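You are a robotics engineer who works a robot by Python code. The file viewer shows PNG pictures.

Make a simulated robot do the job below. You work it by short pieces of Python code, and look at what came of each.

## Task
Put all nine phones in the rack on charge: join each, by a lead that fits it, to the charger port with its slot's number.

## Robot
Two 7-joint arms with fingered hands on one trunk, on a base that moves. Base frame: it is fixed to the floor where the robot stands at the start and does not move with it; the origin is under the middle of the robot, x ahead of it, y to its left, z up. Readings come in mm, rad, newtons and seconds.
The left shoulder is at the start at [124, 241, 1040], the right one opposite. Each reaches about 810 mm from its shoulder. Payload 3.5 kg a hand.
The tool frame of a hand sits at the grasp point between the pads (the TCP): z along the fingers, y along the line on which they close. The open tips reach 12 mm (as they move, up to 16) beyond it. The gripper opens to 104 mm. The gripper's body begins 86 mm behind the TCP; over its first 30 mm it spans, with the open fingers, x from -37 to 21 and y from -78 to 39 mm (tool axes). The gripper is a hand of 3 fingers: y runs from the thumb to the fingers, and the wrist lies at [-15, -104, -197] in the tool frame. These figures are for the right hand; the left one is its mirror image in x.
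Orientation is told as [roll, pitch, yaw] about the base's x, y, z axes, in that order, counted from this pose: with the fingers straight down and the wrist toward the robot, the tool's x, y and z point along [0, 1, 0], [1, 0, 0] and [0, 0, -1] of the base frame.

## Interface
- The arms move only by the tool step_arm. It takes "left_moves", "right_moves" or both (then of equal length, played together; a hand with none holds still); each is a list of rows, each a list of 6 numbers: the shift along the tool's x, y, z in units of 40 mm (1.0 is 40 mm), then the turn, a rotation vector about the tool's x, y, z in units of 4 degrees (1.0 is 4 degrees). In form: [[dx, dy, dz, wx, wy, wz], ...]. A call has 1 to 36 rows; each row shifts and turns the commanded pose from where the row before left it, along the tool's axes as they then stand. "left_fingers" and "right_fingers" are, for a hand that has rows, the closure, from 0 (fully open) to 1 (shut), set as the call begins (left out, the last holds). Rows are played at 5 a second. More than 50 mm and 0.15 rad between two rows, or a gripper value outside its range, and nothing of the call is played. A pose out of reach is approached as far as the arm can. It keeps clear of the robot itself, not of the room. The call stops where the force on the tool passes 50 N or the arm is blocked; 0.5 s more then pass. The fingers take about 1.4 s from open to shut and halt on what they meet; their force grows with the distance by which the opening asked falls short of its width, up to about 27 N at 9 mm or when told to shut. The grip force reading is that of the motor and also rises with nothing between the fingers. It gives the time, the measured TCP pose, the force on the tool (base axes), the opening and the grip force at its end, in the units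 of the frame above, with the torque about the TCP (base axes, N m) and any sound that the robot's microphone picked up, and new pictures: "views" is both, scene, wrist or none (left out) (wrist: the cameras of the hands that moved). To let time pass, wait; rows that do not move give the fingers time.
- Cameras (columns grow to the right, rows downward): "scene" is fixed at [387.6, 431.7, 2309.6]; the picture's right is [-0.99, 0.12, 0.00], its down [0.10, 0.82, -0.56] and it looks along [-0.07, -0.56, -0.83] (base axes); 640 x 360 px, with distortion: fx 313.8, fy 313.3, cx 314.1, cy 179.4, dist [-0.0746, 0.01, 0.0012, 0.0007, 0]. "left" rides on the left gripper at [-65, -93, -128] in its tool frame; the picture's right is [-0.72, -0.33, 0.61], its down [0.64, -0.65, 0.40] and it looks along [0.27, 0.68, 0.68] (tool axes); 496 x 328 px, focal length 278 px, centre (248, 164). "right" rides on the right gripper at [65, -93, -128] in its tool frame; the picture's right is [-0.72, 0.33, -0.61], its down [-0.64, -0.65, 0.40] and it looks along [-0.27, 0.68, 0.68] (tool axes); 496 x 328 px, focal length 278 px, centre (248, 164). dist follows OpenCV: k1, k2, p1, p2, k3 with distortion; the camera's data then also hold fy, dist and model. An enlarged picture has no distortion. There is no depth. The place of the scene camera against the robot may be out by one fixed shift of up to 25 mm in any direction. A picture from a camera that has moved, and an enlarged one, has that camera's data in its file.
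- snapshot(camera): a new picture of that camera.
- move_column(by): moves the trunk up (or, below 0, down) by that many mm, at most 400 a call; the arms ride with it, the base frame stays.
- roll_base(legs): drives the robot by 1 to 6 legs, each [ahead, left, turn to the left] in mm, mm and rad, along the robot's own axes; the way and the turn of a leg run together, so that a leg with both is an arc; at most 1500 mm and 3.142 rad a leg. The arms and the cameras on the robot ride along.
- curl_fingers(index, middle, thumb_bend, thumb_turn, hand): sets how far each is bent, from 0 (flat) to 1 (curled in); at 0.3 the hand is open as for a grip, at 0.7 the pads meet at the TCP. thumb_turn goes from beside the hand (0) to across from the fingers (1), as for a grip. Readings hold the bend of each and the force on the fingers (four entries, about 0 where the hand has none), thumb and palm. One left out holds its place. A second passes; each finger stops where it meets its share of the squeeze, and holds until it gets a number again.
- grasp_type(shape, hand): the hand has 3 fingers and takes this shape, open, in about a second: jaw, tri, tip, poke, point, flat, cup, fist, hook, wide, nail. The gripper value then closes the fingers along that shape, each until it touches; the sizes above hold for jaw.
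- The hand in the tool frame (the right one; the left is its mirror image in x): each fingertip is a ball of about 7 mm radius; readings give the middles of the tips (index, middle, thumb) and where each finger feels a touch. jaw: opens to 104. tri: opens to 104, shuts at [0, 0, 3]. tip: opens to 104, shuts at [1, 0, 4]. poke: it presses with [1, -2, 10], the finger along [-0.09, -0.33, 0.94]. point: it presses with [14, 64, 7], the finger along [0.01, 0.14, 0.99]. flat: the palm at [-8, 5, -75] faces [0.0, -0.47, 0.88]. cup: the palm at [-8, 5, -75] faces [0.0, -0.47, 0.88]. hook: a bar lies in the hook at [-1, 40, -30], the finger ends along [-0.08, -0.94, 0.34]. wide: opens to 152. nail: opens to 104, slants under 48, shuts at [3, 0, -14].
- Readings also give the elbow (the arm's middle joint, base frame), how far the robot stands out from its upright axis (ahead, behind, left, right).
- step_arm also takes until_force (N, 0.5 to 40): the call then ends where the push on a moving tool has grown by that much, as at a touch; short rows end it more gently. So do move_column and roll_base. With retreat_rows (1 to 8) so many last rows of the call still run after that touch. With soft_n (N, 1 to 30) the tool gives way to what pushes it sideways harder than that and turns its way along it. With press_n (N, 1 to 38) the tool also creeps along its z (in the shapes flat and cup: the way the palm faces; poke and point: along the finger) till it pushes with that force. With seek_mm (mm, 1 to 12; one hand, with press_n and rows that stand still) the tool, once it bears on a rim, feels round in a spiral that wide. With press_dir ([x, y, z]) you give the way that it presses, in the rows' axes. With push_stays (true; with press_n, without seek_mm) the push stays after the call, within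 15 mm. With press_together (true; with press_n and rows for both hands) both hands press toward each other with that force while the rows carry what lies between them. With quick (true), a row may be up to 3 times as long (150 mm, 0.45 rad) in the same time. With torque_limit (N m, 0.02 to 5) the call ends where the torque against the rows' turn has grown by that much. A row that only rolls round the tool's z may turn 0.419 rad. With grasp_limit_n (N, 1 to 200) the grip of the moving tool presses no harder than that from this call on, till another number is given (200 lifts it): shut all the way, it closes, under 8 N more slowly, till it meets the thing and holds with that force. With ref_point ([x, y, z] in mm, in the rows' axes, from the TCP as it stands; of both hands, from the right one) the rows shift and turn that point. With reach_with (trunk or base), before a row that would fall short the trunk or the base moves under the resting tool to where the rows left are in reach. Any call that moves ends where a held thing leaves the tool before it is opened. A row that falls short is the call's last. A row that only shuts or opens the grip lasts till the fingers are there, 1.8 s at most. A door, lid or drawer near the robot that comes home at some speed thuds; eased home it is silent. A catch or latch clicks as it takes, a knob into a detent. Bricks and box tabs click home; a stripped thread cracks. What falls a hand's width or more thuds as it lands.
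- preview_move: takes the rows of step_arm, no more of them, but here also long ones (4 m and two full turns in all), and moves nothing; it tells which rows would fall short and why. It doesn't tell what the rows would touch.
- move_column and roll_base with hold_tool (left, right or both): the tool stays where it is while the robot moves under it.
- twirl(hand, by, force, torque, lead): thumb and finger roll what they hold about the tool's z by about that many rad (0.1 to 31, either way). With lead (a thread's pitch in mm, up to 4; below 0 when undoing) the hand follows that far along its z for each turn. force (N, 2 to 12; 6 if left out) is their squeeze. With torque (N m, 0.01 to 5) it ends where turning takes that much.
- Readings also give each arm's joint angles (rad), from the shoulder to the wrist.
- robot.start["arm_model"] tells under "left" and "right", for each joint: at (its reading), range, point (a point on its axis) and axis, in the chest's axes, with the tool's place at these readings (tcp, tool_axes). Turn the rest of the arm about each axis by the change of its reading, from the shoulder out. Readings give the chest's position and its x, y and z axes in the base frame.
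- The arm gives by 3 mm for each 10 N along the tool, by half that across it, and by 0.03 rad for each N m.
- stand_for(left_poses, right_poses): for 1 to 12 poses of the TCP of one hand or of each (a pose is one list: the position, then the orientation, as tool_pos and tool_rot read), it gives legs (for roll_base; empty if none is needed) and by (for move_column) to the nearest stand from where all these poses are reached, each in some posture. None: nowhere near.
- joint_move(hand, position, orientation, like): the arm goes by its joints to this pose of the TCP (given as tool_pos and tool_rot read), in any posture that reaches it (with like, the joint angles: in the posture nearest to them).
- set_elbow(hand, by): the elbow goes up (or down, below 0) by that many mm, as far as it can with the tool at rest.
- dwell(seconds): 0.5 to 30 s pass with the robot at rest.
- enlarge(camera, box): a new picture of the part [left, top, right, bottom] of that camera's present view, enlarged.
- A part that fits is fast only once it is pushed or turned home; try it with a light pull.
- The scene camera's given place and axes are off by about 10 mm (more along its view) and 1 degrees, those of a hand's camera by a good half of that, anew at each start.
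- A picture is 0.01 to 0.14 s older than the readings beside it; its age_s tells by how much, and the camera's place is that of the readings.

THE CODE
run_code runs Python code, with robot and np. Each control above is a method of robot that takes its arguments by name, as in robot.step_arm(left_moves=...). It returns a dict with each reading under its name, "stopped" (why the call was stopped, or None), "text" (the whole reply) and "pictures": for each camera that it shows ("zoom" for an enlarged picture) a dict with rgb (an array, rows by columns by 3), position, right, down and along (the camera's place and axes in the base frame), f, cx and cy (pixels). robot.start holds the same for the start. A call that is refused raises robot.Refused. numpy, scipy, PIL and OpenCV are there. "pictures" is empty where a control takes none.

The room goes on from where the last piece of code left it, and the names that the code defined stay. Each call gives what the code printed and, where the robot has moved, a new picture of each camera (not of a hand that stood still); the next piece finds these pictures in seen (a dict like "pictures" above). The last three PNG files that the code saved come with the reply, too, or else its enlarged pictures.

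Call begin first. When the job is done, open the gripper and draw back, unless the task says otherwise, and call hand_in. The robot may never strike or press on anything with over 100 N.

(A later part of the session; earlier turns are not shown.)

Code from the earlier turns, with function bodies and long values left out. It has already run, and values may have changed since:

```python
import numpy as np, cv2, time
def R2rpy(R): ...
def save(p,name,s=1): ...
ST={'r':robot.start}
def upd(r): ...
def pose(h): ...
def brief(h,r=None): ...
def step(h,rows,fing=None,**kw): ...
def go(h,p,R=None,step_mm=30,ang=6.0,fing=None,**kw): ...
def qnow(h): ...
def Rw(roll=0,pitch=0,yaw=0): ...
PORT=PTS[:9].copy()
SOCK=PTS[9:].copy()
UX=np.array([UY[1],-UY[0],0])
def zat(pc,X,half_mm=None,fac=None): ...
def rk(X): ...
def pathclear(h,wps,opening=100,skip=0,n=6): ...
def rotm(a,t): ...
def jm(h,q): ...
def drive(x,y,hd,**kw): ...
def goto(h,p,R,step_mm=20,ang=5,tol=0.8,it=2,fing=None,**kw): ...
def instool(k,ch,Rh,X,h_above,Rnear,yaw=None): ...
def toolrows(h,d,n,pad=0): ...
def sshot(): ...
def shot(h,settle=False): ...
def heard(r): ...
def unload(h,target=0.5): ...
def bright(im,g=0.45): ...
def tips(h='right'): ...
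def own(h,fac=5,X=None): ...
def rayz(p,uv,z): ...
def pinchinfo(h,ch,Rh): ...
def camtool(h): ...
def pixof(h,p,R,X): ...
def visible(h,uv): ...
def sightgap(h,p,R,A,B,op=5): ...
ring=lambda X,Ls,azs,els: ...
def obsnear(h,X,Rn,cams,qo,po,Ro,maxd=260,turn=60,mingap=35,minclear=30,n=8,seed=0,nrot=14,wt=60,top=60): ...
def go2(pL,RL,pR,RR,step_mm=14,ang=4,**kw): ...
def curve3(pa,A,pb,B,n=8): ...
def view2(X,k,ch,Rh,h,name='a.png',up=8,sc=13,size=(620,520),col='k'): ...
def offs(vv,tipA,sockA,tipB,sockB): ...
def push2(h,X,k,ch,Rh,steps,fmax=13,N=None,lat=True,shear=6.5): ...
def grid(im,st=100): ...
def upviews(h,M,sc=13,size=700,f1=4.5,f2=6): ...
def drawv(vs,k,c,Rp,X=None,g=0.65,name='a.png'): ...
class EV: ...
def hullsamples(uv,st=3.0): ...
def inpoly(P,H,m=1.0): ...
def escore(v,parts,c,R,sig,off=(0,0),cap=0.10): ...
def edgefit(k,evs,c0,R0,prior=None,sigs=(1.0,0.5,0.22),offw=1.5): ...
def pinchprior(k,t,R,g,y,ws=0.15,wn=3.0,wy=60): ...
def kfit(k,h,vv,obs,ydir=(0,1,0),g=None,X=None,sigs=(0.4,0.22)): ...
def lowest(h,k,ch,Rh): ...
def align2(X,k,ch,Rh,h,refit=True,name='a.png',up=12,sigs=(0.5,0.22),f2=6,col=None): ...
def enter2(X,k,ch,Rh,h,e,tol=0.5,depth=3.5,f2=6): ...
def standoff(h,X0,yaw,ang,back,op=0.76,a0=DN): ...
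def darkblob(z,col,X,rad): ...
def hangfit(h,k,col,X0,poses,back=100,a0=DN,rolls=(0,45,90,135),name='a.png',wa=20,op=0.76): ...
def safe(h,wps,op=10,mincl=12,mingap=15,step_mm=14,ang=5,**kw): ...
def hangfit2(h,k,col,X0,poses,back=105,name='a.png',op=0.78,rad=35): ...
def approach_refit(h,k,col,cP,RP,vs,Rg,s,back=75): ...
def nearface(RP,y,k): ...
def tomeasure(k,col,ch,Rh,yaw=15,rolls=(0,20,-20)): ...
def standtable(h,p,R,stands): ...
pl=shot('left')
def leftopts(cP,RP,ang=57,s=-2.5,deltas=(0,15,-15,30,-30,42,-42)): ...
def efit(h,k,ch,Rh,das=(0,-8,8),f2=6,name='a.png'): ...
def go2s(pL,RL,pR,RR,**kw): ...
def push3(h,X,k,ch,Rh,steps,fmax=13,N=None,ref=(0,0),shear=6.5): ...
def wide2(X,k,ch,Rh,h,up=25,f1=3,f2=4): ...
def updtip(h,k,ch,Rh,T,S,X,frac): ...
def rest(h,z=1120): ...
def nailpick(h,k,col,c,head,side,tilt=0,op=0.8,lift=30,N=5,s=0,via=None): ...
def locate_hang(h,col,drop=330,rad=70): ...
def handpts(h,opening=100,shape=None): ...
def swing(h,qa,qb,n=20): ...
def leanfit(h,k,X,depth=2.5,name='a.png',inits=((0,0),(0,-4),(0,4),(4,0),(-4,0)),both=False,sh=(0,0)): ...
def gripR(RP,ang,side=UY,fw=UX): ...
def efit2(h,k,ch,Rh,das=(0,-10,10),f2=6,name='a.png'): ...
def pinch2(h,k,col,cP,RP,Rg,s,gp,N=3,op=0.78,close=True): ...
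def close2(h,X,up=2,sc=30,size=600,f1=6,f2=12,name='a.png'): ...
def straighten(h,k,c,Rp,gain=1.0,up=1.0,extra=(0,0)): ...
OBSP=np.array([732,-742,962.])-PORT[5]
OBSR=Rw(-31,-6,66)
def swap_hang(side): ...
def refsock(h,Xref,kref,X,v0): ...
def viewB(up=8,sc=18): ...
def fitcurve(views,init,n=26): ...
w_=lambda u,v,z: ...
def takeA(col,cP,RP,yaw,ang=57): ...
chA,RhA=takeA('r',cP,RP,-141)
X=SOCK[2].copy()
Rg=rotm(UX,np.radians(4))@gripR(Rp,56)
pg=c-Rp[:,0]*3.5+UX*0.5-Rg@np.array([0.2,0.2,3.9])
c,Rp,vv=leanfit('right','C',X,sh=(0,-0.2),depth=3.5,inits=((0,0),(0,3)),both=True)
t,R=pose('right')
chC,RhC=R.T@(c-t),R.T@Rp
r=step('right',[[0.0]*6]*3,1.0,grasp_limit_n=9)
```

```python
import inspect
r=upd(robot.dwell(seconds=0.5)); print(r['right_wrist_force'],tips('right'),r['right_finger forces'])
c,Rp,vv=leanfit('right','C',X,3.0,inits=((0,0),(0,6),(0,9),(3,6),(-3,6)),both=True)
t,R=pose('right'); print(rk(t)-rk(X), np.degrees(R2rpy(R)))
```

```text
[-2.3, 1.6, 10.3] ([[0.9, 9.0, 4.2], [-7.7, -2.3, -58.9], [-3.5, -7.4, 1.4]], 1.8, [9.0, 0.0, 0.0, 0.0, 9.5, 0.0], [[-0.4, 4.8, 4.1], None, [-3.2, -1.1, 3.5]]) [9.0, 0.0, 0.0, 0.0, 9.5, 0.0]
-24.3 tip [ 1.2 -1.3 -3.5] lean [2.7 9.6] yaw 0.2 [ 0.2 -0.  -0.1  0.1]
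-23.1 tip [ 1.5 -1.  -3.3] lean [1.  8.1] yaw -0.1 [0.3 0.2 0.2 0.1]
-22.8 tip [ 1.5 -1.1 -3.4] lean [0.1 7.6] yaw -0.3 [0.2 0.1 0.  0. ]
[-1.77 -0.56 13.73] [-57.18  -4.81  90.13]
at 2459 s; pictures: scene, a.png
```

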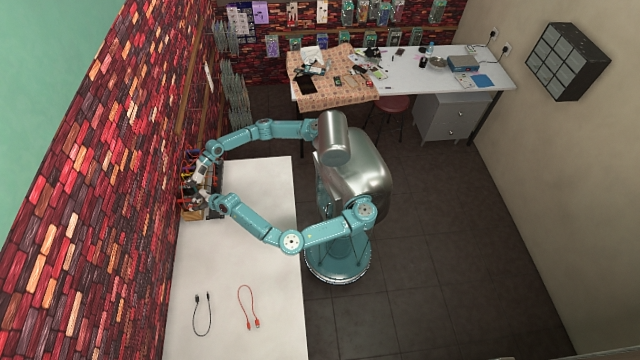

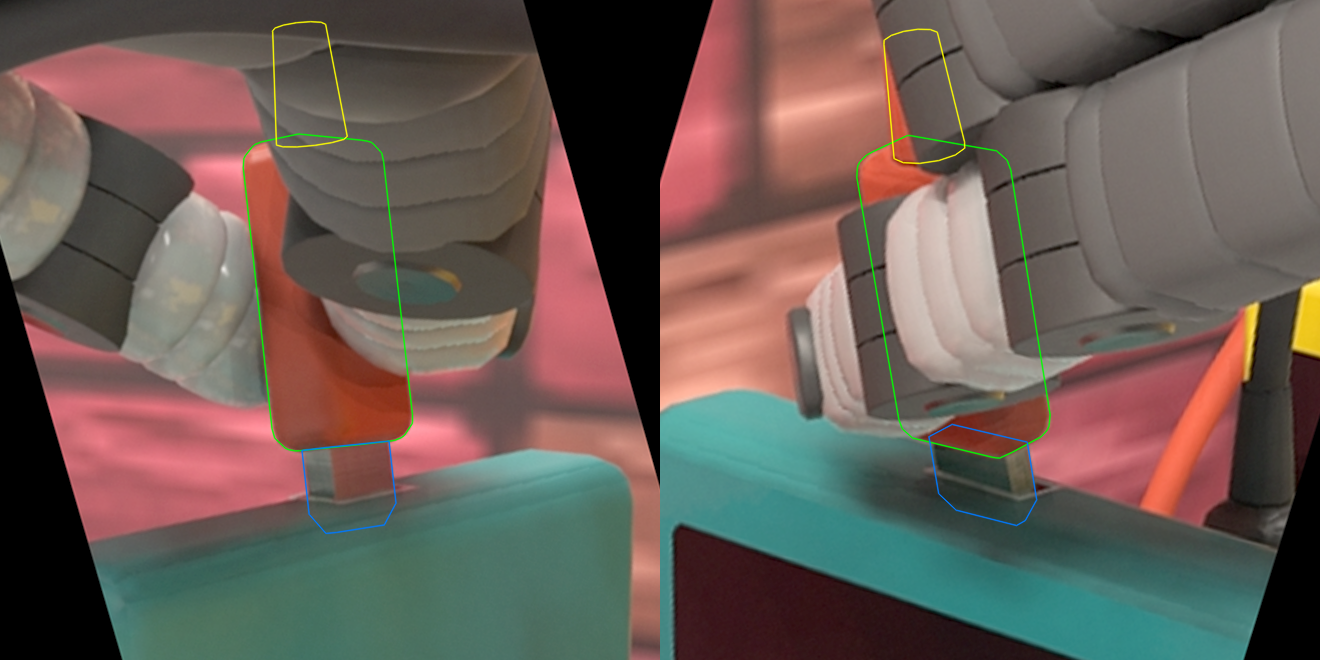

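```python
straighten('right','C',c,Rp,gain=0.85,up=1.5,extra=(-1.5,-0.5))
c,Rp,vv=leanfit('right','C',X,3.0,inits=((0,0),(0,4),(0,-4),(3,0),(-3,0)),both=True)
t,R=pose('right'); print(rk(t)-rk(X), np.degrees(R2rpy(R)),ST['r']['right_wrist_force'])
```

```text
after turn [-0.5, 1.3, 7.6] [[0.3, 9.3, 5.4], [-7.7, -2.3, -58.9], [-4.3, -5.9, 1.8]] []
-25.3 tip [ 1.6 -2.  -3.6] lean [0.6 4.2] yaw 0.4 [ 0.4 -0.2  0.1  0.4]
-25.0 tip [ 1.6 -1.9 -3.5] lean [-0.5  3.1] yaw 0.5 [ 0.5 -0.1  0.   0.3]
-20.4 tip [ 0.4 -0.7 -3.5] lean [0.9 2.4] yaw -0.4 [0.1 0.1 0.1 0.1]
[-2.2  -3.87 14.03] [-58.56 -12.49  90.53] [-0.5, 1.3, 7.6]
at 2461 s; pictures: scene, right, a.png
```

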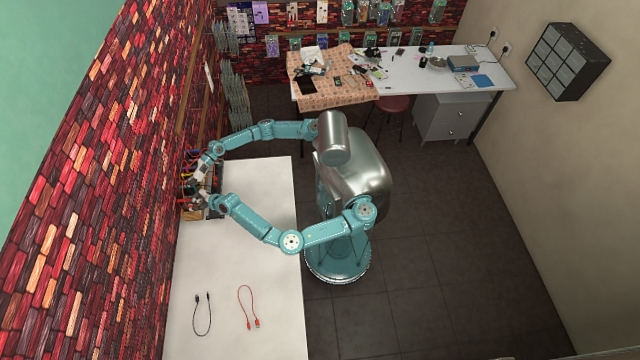

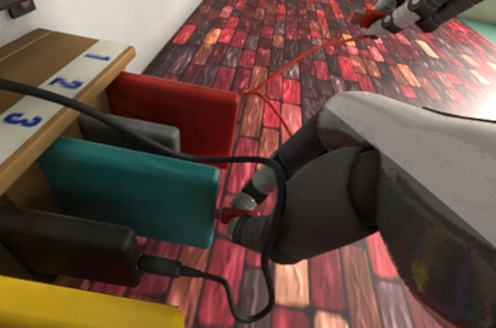

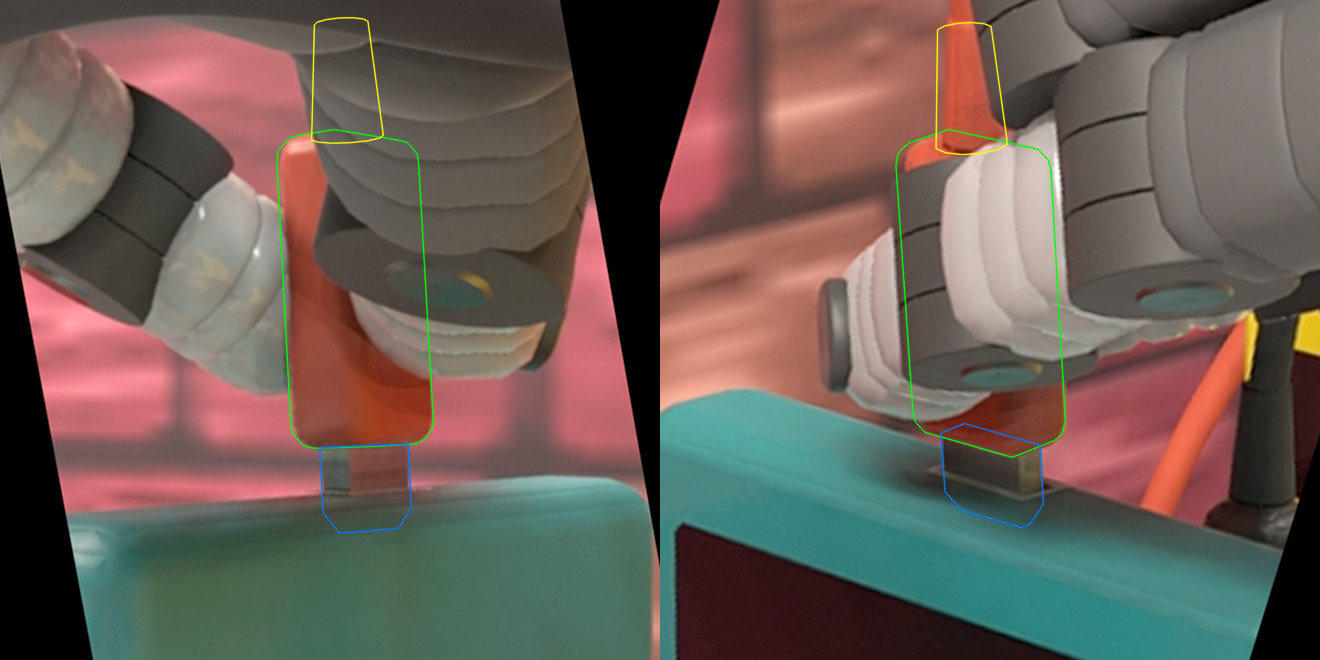

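```python
straighten('right','C',c,Rp,gain=0.85,up=0,extra=(-0.6,0))
for i in range(4):
    r=step('right',toolrows('right',np.array([0,0,-1.2]),2,0),grasp_limit_n=10); t,R=pose('right')
    print(rk(t)-rk(X),r['right_wrist_force'],tips('right')[0],r['right_finger forces'],heard(r))
    if heard(r) or r['right_wrist_force'][2]>12: break
c,Rp,vv=leanfit('right','C',X,3.5,inits=((0,0),(0,4),(0,-4),(3,0),(-3,0)),both=True,sh=(1,-1.5))
```

```text
after turn [-1.3, 1.4, 8.2] [[0.8, 9.9, 4.9], [-7.7, -2.3, -58.9], [-4.3, -5.9, 1.8]] []
[-1.6  -3.86 13.33] [-0.6, 1.2, 9.0] [[0.8, 9.9, 4.9], [-7.7, -2.3, -58.9], [-3.2, -4.6, 2.6]] [10.7, 0.0, 0.0, 0.1, 9.7, 0.0] []
[-1.49 -3.95 13.33] [-2.0, 1.3, 10.7] [[2.9, 10.3, 5.4], [-7.7, -2.3, -58.9], [-4.4, -5.5, 2.1]] [10.5, 0.0, 0.1, 0.0, 10.0, 0.0] []
[-1.59 -4.36 13.23] [-0.9, 1.4, 11.5] [[2.1, 10.7, 5.2], [-7.7, -2.3, -58.9], [-4.4, -5.5, 2.1]] [10.8, 0.0, 0.1, 0.0, 9.7, 0.0] []
[-1.06 -5.45 11.53] [-0.7, 1.6, 11.3] [[2.1, 10.7, 5.2], [-7.7, -2.3, -58.9], [-4.8, -4.1, 0.8]] [10.9, 0.0, 0.1, 0.0, 9.8, 0.0] []
-23.5 tip [ 1.7 -1.9 -4.2] lean [4.  4.1] yaw 0.6 [0.3 0.  0.2 0.2]
-23.1 tip [ 1.8 -1.8 -4.1] lean [3.9 4. ] yaw 0.6 [0.3 0.1 0.2 0.3]
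-21.4 tip [ 2.  -1.7 -4.1] lean [1.1 1.2] yaw 0.4 [ 0.1  0.  -0.1  0. ]
at 2466 s; pictures: scene, right, a.png
```

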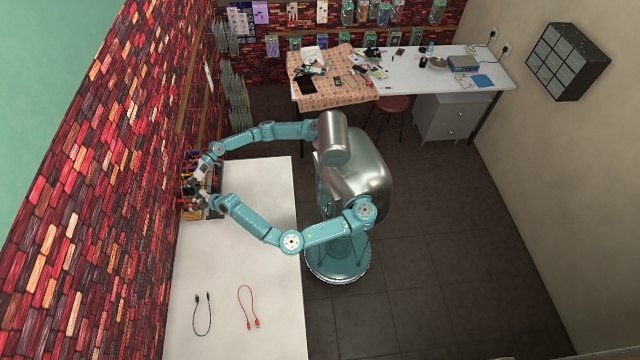

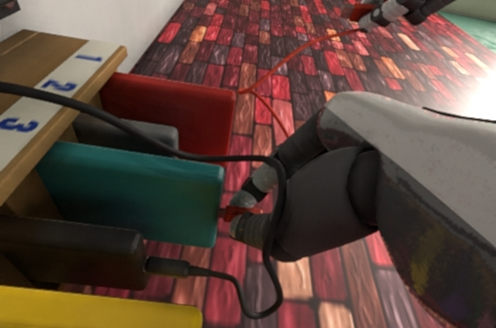

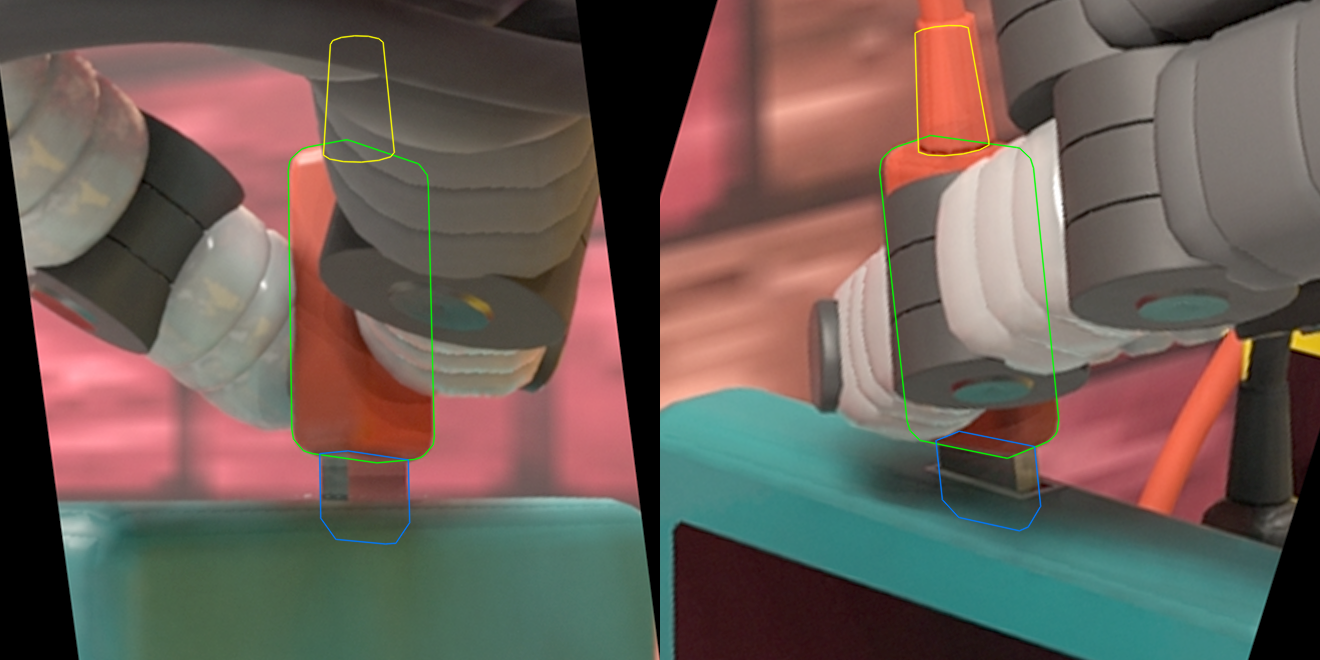

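```python
straighten('right','C',c,Rp,gain=1.0,up=0,extra=(-0.5,-1.5))
if not heard(ST['r']):
  for i in range(2):
    r=step('right',toolrows('right',np.array([-0.3,0,-1.0]),2,1),grasp_limit_n=11); t,R=pose('right')
    print(rk(t)-rk(X),r['right_wrist_force'],tips('right')[0],r['right_finger forces'],heard(r))
    if heard(r) or r['right_wrist_force'][2]>13.5: break
c,Rp,vv=leanfit('right','C',X,4.5,inits=((0,0),(0,4),(0,-4),(3,0),(-3,0)),both=True,sh=(1.3,-1.7))
```

```text
after turn [-1.1, 1.6, 10.2] [[2.1, 10.7, 5.2], [-7.7, -2.3, -58.9], [-4.8, -4.1, 0.8]] []
[-1.65 -5.86  9.03] [-2.5, 1.0, 9.0] [[0.9, 10.8, 4.9], [-7.7, -2.3, -58.9], [-4.8, -4.1, 0.8]] [12.0, 0.0, 0.0, 0.0, 10.7, 0.1] ['heard: snap']
-13.1 tip [ 2.3 -2.5 -6.4] lean [-3.7  7.2] yaw -0.3 [ 0.2  0.4  0.1 -0.1]
-11.6 tip [ 1.3 -3.1 -3.9] lean [ 3.1 -4.1] yaw -0.1 [ 0.2 -0.   0.2  0.2]
-9.3 tip [ 1.4 -3.9 -4.2] lean [2.  5.8] yaw 0.1 [0.3 0.  0.3 0. ]
at 2468 s; pictures: scene, right, a.png
```

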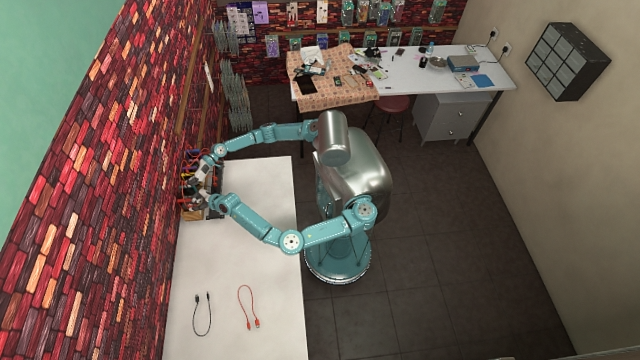

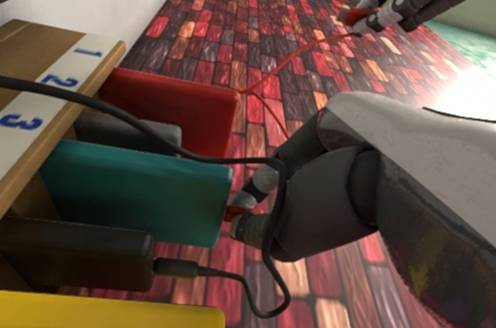

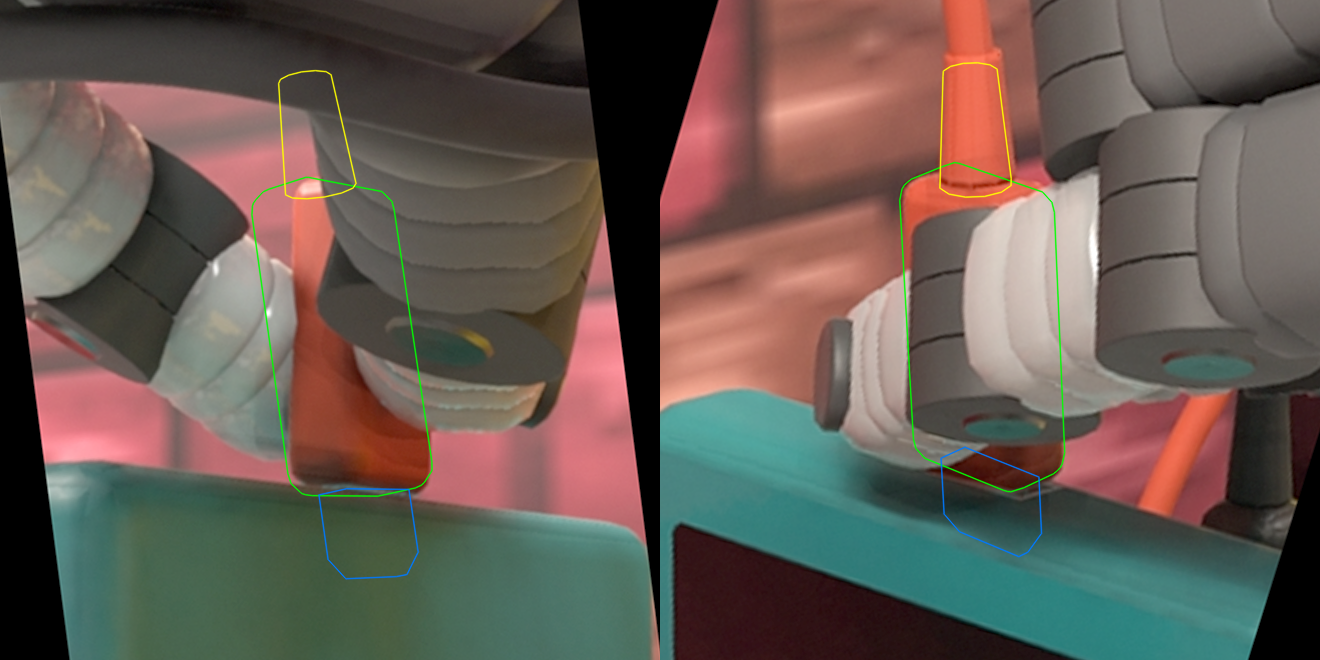

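```python
unload('right')
r=step('right',[[0.0]*6]*4,0.85); t,R=pose('right')
r=go('right',t+[-14,0,20],None,5,until_force=3); brief('right')
if not r['stopped']:
    t,R=pose('right'); r=go('right',t+[-45,0,45],None,8,until_force=3); brief('right')
```

```text
unload [-1.4, 0.0, 3.0]
unload [-1.5, 0.9, 1.0]
right t 2472.1 pos [ 867.3 -481.6 1052.7] rpy [-61.8 -18.3  91.4] F [-0.3  0.   0.4] w 18.0 gf 0.0 stop None
right t 2475.2 pos [ 822.8 -482.5 1096.5] rpy [-61.7 -18.3  91.4] F [-0.3  0.5  0.2] w 18.0 gf 0.0 stop None
at 2475 s; pictures: scene, right
```

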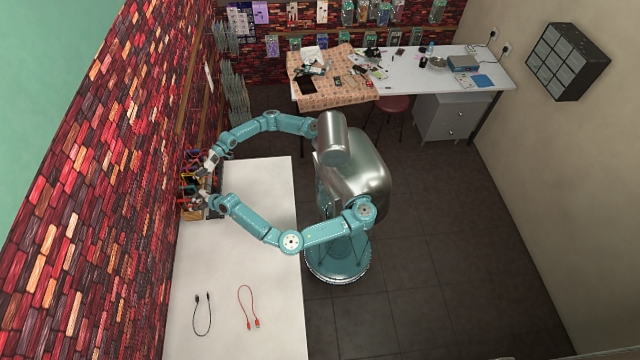

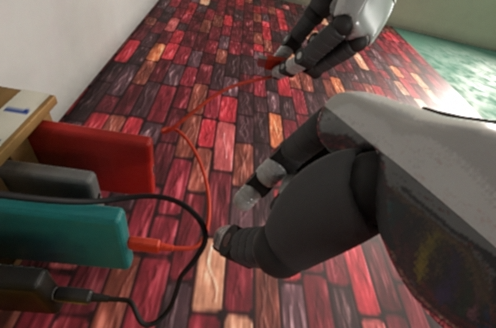

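```python
safe('right',[(np.array([720,-560,1130.]),Rw(-50,-8,80)),(np.array([560,-690,1130.]),Rw(-35,0,65))],op=20,step_mm=18); brief('right'); brief('left'); print(tips('left'),qnow('left'))
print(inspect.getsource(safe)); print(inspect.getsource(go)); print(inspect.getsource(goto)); print(OBSP,np.degrees(R2rpy(OBSR)),chA,RhA)
pl=shot('left'); save(bright(pl['rgb'],0.8),'a.png',2)
```

```text
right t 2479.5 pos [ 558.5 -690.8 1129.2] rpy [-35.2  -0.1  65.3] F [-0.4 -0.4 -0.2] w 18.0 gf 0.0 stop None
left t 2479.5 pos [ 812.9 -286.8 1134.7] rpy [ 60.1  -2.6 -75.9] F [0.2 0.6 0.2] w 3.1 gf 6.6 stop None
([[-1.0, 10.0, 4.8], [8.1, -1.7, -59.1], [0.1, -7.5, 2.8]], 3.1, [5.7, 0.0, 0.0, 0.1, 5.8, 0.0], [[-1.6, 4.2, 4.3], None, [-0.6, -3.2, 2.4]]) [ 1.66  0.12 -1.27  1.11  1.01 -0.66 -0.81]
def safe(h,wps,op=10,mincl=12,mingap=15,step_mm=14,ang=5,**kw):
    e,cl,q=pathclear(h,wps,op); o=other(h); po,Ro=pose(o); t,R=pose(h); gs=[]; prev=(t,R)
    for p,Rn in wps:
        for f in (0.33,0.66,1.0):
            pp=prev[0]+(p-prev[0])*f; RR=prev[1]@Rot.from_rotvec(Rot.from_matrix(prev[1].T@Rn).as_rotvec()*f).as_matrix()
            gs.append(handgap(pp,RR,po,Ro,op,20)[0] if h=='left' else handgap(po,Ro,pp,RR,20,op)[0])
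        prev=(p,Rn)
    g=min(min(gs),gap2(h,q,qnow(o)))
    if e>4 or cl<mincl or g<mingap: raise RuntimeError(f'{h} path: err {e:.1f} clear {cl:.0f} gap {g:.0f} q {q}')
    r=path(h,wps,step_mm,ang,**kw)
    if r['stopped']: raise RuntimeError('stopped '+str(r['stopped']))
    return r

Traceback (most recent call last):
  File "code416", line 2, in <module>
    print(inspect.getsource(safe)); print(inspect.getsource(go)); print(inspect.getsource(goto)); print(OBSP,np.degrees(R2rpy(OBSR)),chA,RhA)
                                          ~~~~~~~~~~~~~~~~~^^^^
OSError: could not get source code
at 2480 s; pictures: scene, right
```

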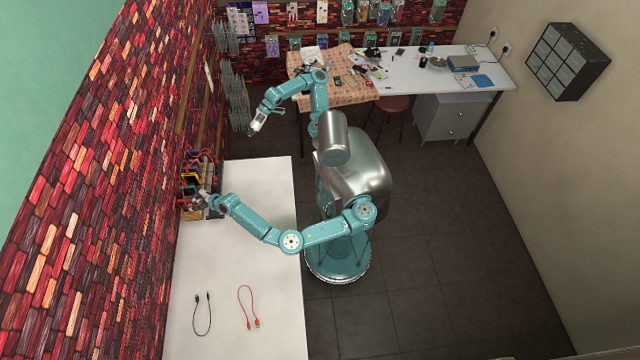

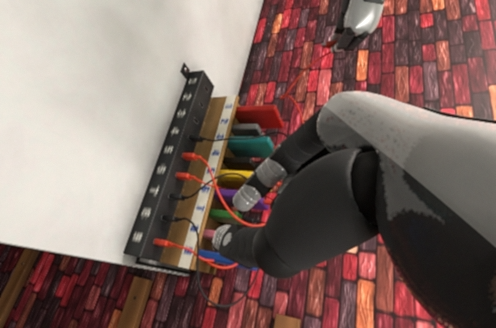

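```python
print(OBSP,np.degrees(R2rpy(OBSR)),chA,RhA)
pl=shot('left'); pr=shot('right'); M=SOCK[2]+[-20,90,30]
a=zat(pr,M,half_mm=170); b=zat(sshot(),M,half_mm=200)
save(np.vstack([np.hstack([bright(pl['rgb'],0.8),bright(a['rgb'],0.8)]),np.hstack([own('left',4)['rgb'],cv2.resize(b['rgb'],(496,328))])]),'a.png',1.4)
```

```text
[ -45.42 -153.77   64.73] [-31.  -6.  66.] [-3.53 -1.81  5.6 ] [[-0.84 -0.54  0.05]
 [-0.06  0.   -1.  ]
 [ 0.54 -0.84 -0.03]]
at 2480 s; pictures: a.png
```

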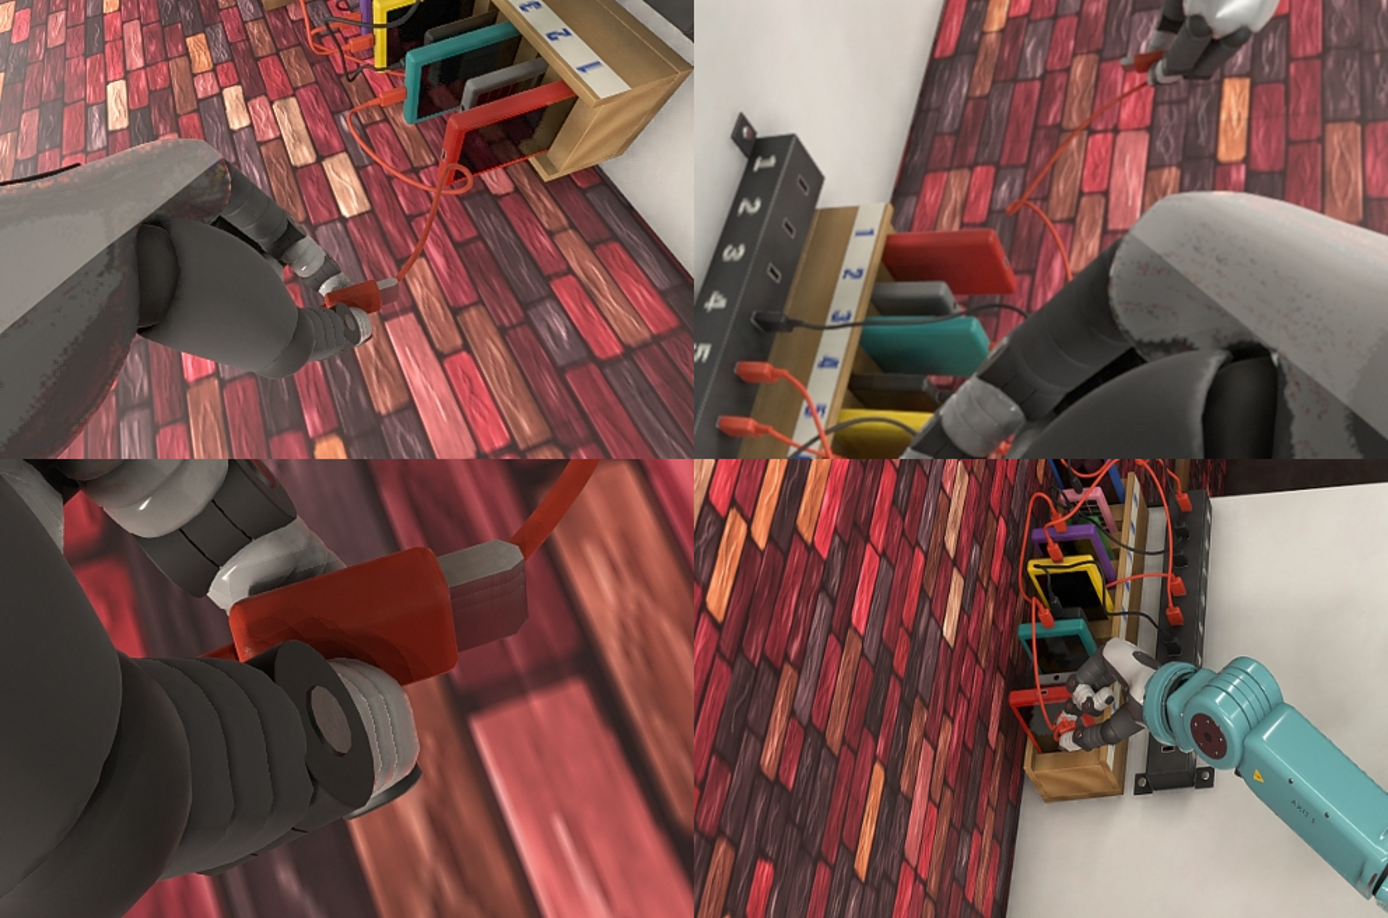

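```python
X=PORT[2].copy(); pI,RI=instool('A',chA,RhA,X,25,Rw(50,0,-80)); print(X,pI,np.degrees(R2rpy(RI)))
safe('left',[(np.array([730,-350,1185.]),Rw(57,-3,-80))],op=10,step_mm=12); brief('left'); print(tips('left'))
```

```text
[ 779.86 -474.3   897.29] [ 777.06 -475.69  949.4 ] [ 57.    -3.43 -91.23]
left t 2481.9 pos [ 730.2 -349.2 1182.8] rpy [ 56.8  -3.1 -80. ] F [-0.5  0.7  0.5] w 3.1 gf 6.4 stop None
([[-1.0, 10.0, 4.8], [8.1, -1.7, -59.1], [0.1, -7.5, 2.8]], 3.1, [5.7, 0.1, 0.0, 0.0, 5.9, 0.1], [[-1.5, 5.9, 4.1], None, [0.6, -3.0, 3.0]])
at 2482 s; pictures: scene, left
```

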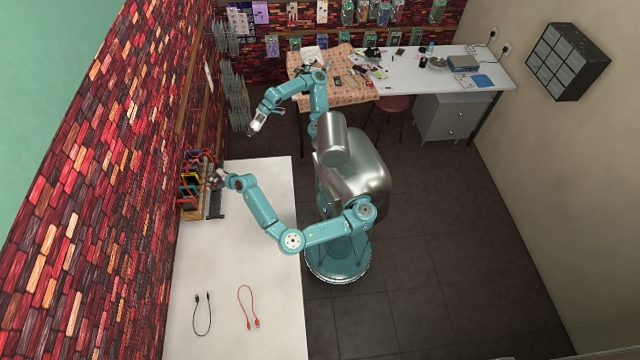

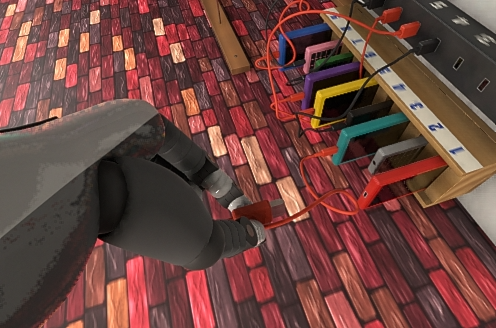

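```python
drive(102,X[1]+45,0,hold_tool='left'); brief('left'); brief('right'); print(qnow('left'))
safe('left',[(np.array([715,-470,1170.]),Rw(57,-3,-88))],op=10,step_mm=12); brief('left'); print(tips('left'))
pl=shot('left'); pr=shot('right'); M=SOCK[2]+[-60,0,50]
a=zat(pr,M,half_mm=170); b=zat(sshot(),M,half_mm=200)
save(np.hstack([bright(a['rgb'],0.8),cv2.resize(b['rgb'],(496,328))]),'a.png',1.4)
```

```text
base [93.4, -429.9, -0.006] None
left t 2485.4 pos [ 730.5 -351.4 1182.9] rpy [ 56.7  -3.3 -80.1] F [ 0.1 -0.1  0. ] w 3.1 gf 5.5 stop None
right t 2485.4 pos [ 476.2 -827.8 1129.5] rpy [-35.2  -0.2  52. ] F [0.7 0.1 1. ] w 18.0 gf 0.0 stop None
[ 1.7   0.6  -1.18  1.78  0.96 -0.99 -0.46]
left t 2488.0 pos [ 714.9 -470.8 1169.2] rpy [ 57.   -3.1 -87.7] F [ 0.1  1.1 -0.3] w 3.1 gf 6.0 stop None
([[-1.0, 10.0, 4.8], [8.1, -1.7, -59.1], [0.1, -7.5, 2.8]], 3.1, [5.8, 0.1, 0.0, 0.0, 5.7, 0.1], [[-0.4, 4.2, 4.3], None, [-0.2, -2.6, 3.2]])
at 2488 s; pictures: scene, right, left, a.png
```

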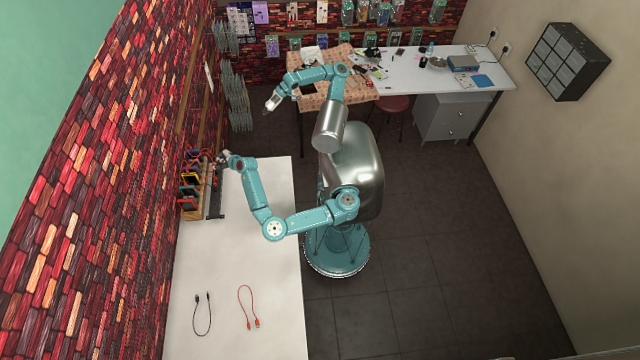

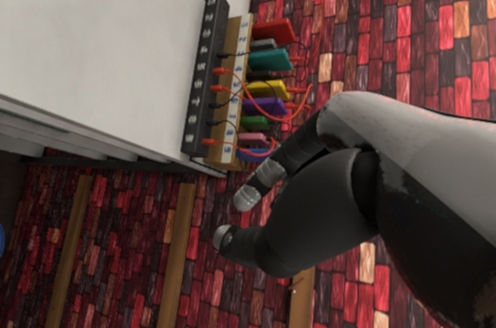

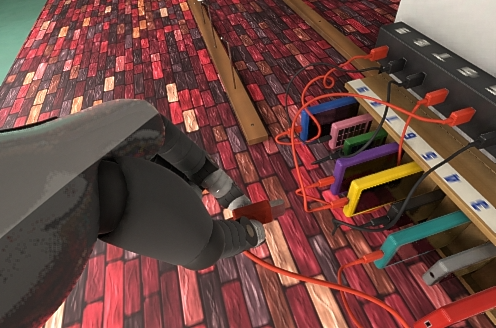

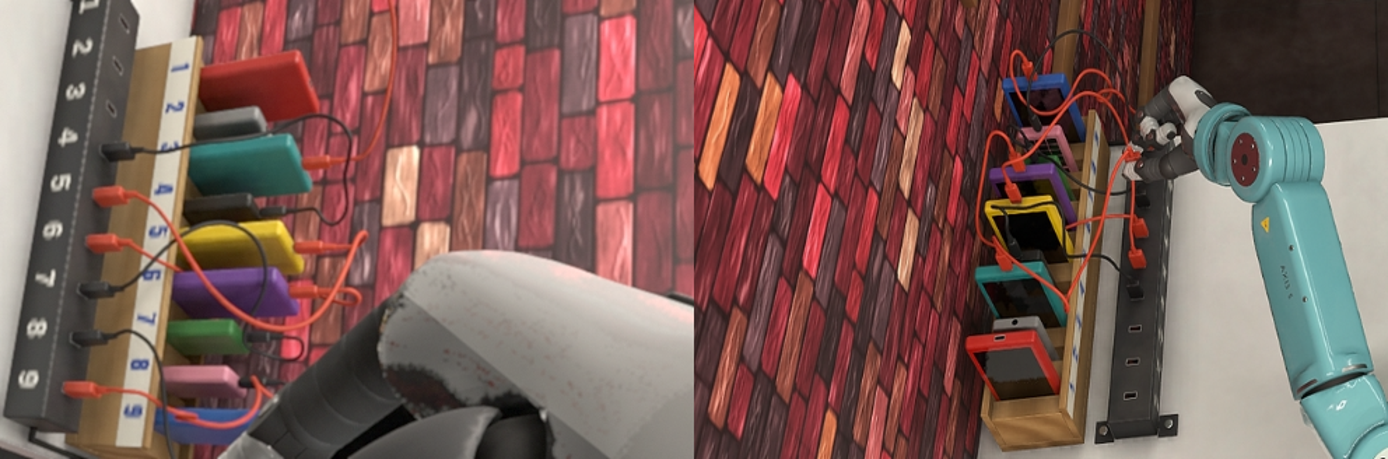

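```python
safe('right',[(np.array([560,-760,1150.]),Rw(-55,0,45))],op=20,step_mm=20); print(qnow('right'))
pr=shot('right'); M=SOCK[2]+[-80,20,70]
a=zat(pr,M,half_mm=150); b=zat(sshot(),M,half_mm=150)
save(np.hstack([bright(a['rgb'],0.8),cv2.resize(b['rgb'],(583,328))]),'a.png',1.4)
```

```text
Traceback (most recent call last):
  File "code420", line 1, in <module>
    safe('right',[(np.array([560,-760,1150.]),Rw(-55,0,45))],op=20,step_mm=20); print(qnow('right'))
    ~~~~^^^^^^^^^^^^^^^^^^^^^^^^^^^^^^^^^^^^^^^^^^^^^^^^^^^^^^^^^^^^^^^^^^^^^^
  File "code213", line 10, in safe
    if e>4 or cl<mincl or g<mingap: raise RuntimeError(f'{h} path: err {e:.1f} clear {cl:.0f} gap {g:.0f} q {q}')
                                    ^^^^^^^^^^^^^^^^^^^^^^^^^^^^^^^^^^^^^^^^^^^^^^^^^^^^^^^^^^^^^^^^^^^^^^^^^^^^^
RuntimeError: right path: err 7.0 clear 250 gap 189 q [ 1.23  1.26 -0.58  2.47  0.92 -1.52 -0.13]
at 2488 s; pictures: none, as the robot has not moved
```

```python
def cands(h,opts,op=20):
    for p,R in opts:
        e,cl,q=pathclear(h,[(np.array(p,float),R)],op); print(p,np.degrees(R2rpy(R)).round(),round(e,1),round(cl),q,round(jm(h,q),2))
cands('right',[([600,-760,1130],Rw(-35,-25,55)),([620,-740,1120],Rw(-35,25,55)),([650,-740,1130],Rw(-55,0,65)),([680,-720,1120],Rw(-50,-15,55))])
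for R in [Rw(-35,-25,55),Rw(-35,25,55),Rw(-55,0,65),Rw(-50,-15,55),OBSR]: print(R@np.array([-0.27,0.68,0.68]),R@np.array([65,-93,-128]))
```

```text
[600, -760, 1130] [-35. -25.  55.] 0.0 220 [ 1.23  1.63 -0.9   2.22  1.41 -0.5  -0.27] 0.3
[620, -740, 1120] [-35.  25.  55.] 0.1 219 [ 1.57  0.88 -0.92  1.91  1.16 -1.8  -0.46] 0.21
[650, -740, 1130] [-55.   0.  65.] 0.0 196 [ 1.2   1.23 -0.71  2.16  1.05 -1.03 -0.56] 0.35
[680, -720, 1120] [-50. -15.  55.] 0.0 173 [ 1.16  1.14 -0.76  2.13  0.77 -0.95 -0.15] 0.38
[ 0.95  0.29 -0.08] [-168.48  -19.78   21.93]
[ 0.76  0.02 -0.65] [-135.72   27.    100.54]
[ 0.93  0.32 -0.17] [-168.12  -24.22   20.17]
[ 0.98  0.19 -0.05] [-170.89   -0.27    7.31]
[ 0.83  0.42 -0.37] [-151.99  -42.3    66.1 ]
at 2488 s; pictures: none, as the robot has not moved
```

```python
safe('right',[(np.array([620,-740,1130.]),Rw(-35,-20,62))],op=20,step_mm=20); print(qnow('right'))
pr=shot('right'); M=SOCK[2]+[-80,20,70]
a=zat(pr,M,half_mm=150); b=zat(sshot(),M,half_mm=150)
save(np.hstack([bright(a['rgb'],0.8),cv2.resize(b['rgb'],(583,328))]),'a.png',1.4)
```

```text
[ 1.2   1.45 -0.78  2.1   1.55 -0.71 -0.51]
at 2490 s; pictures: scene, right, a.png
```

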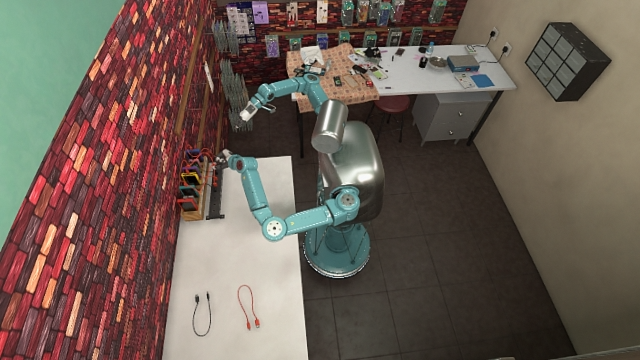

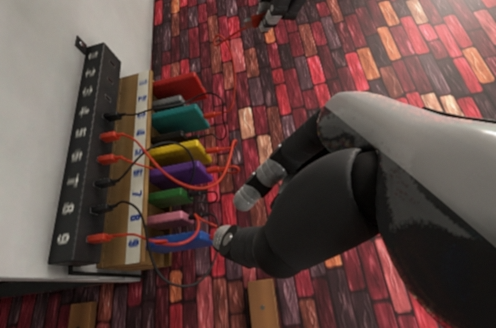

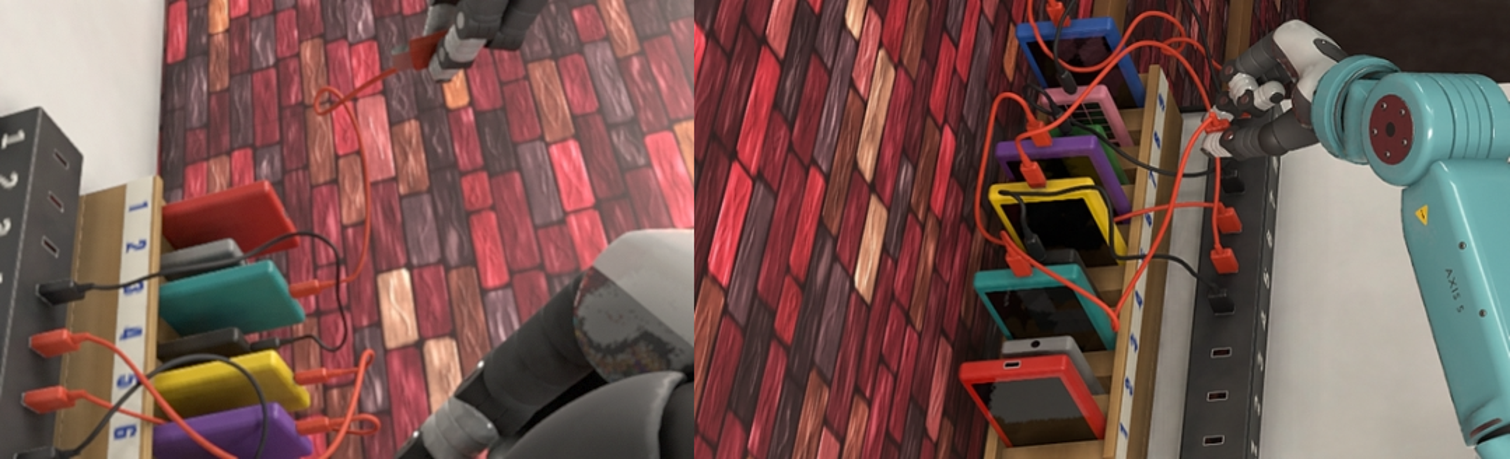

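```python
def vc(M=None,hm=150):
    M=SOCK[2]+[-90,-20,40] if M is None else M
    a=zat(shot('right'),M,half_mm=hm); b=zat(sshot(),M,half_mm=hm)
    return np.hstack([bright(a['rgb'],0.8),cv2.resize(b['rgb'],(583,328))])
safe('right',[(np.array([560,-800,1100.]),Rw(-35,-15,55))],op=20,step_mm=20)
safe('left',[(np.array([690,-560,1150.]),Rw(57,-3,-95))],op=10,step_mm=10); brief('left'); i1=vc()
save(i1,'a.png',1.4); print(tips('left'))
```

```text
left t 2494.1 pos [ 689.3 -558.  1150.2] rpy [ 57.1  -2.7 -95.1] F [0.3 0.1 0. ] w 3.1 gf 5.9 stop None
([[-1.0, 10.0, 4.8], [8.1, -1.7, -59.1], [0.1, -7.5, 2.8]], 3.1, [5.8, 0.0, 0.1, 0.0, 5.8, 0.1], [[-0.9, 5.4, 4.1], None, [-0.1, -2.2, 3.4]])
at 2494 s; pictures: scene, right, left, a.png
```

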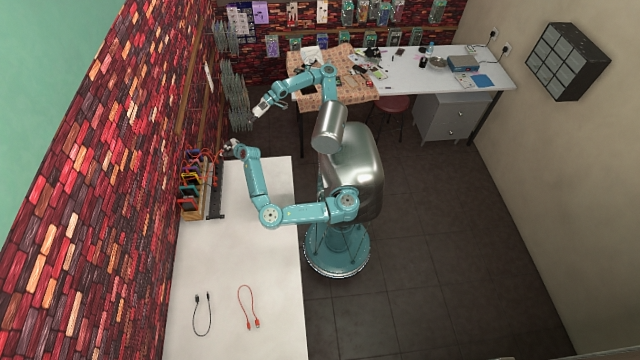

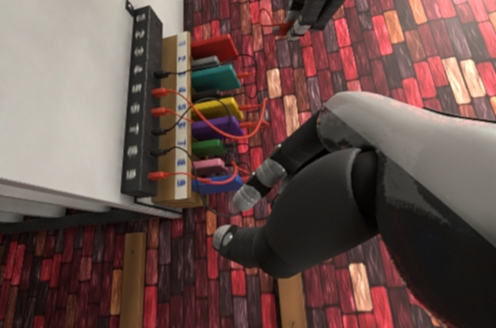

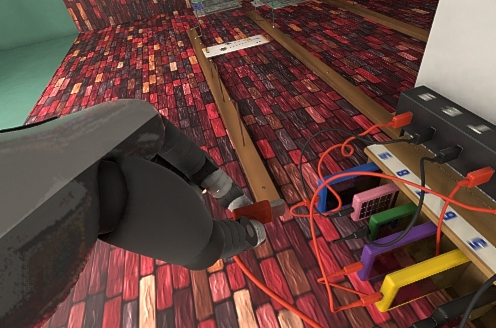

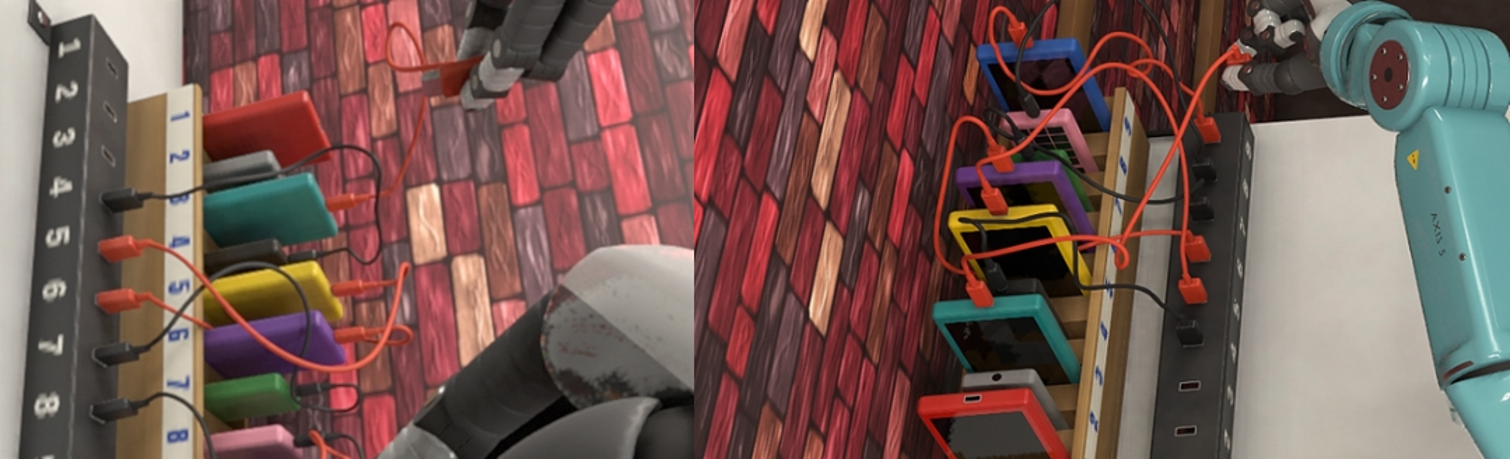

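```python
safe('left',[(np.array([680,-600,1090.]),Rw(57,-3,-98))],op=10,step_mm=10); brief('left'); i1=vc()
safe('left',[(np.array([690,-580,1020.]),Rw(57,-3,-98))],op=10,step_mm=10); brief('left'); i2=vc()
save(np.vstack([i1,i2]),'a.png',1.4); print(tips('left'))
```

```text
left t 2496.2 pos [ 678.8 -601.2 1090.6] rpy [ 57.   -3.1 -98. ] F [-0.4  0.  -0.6] w 3.1 gf 6.4 stop None
left t 2498.2 pos [ 691.8 -577.9 1019.5] rpy [ 57.   -3.1 -98. ] F [-0.7  0.1  0.1] w 3.1 gf 5.6 stop None
([[-1.0, 10.0, 4.8], [8.1, -1.7, -59.1], [0.1, -7.5, 2.8]], 3.1, [5.8, 0.0, 0.0, 0.0, 5.8, 0.0], [[-2.3, 5.3, 3.8], None, [0.0, -3.5, 2.6]])
at 2498 s; pictures: scene, left, a.png
```

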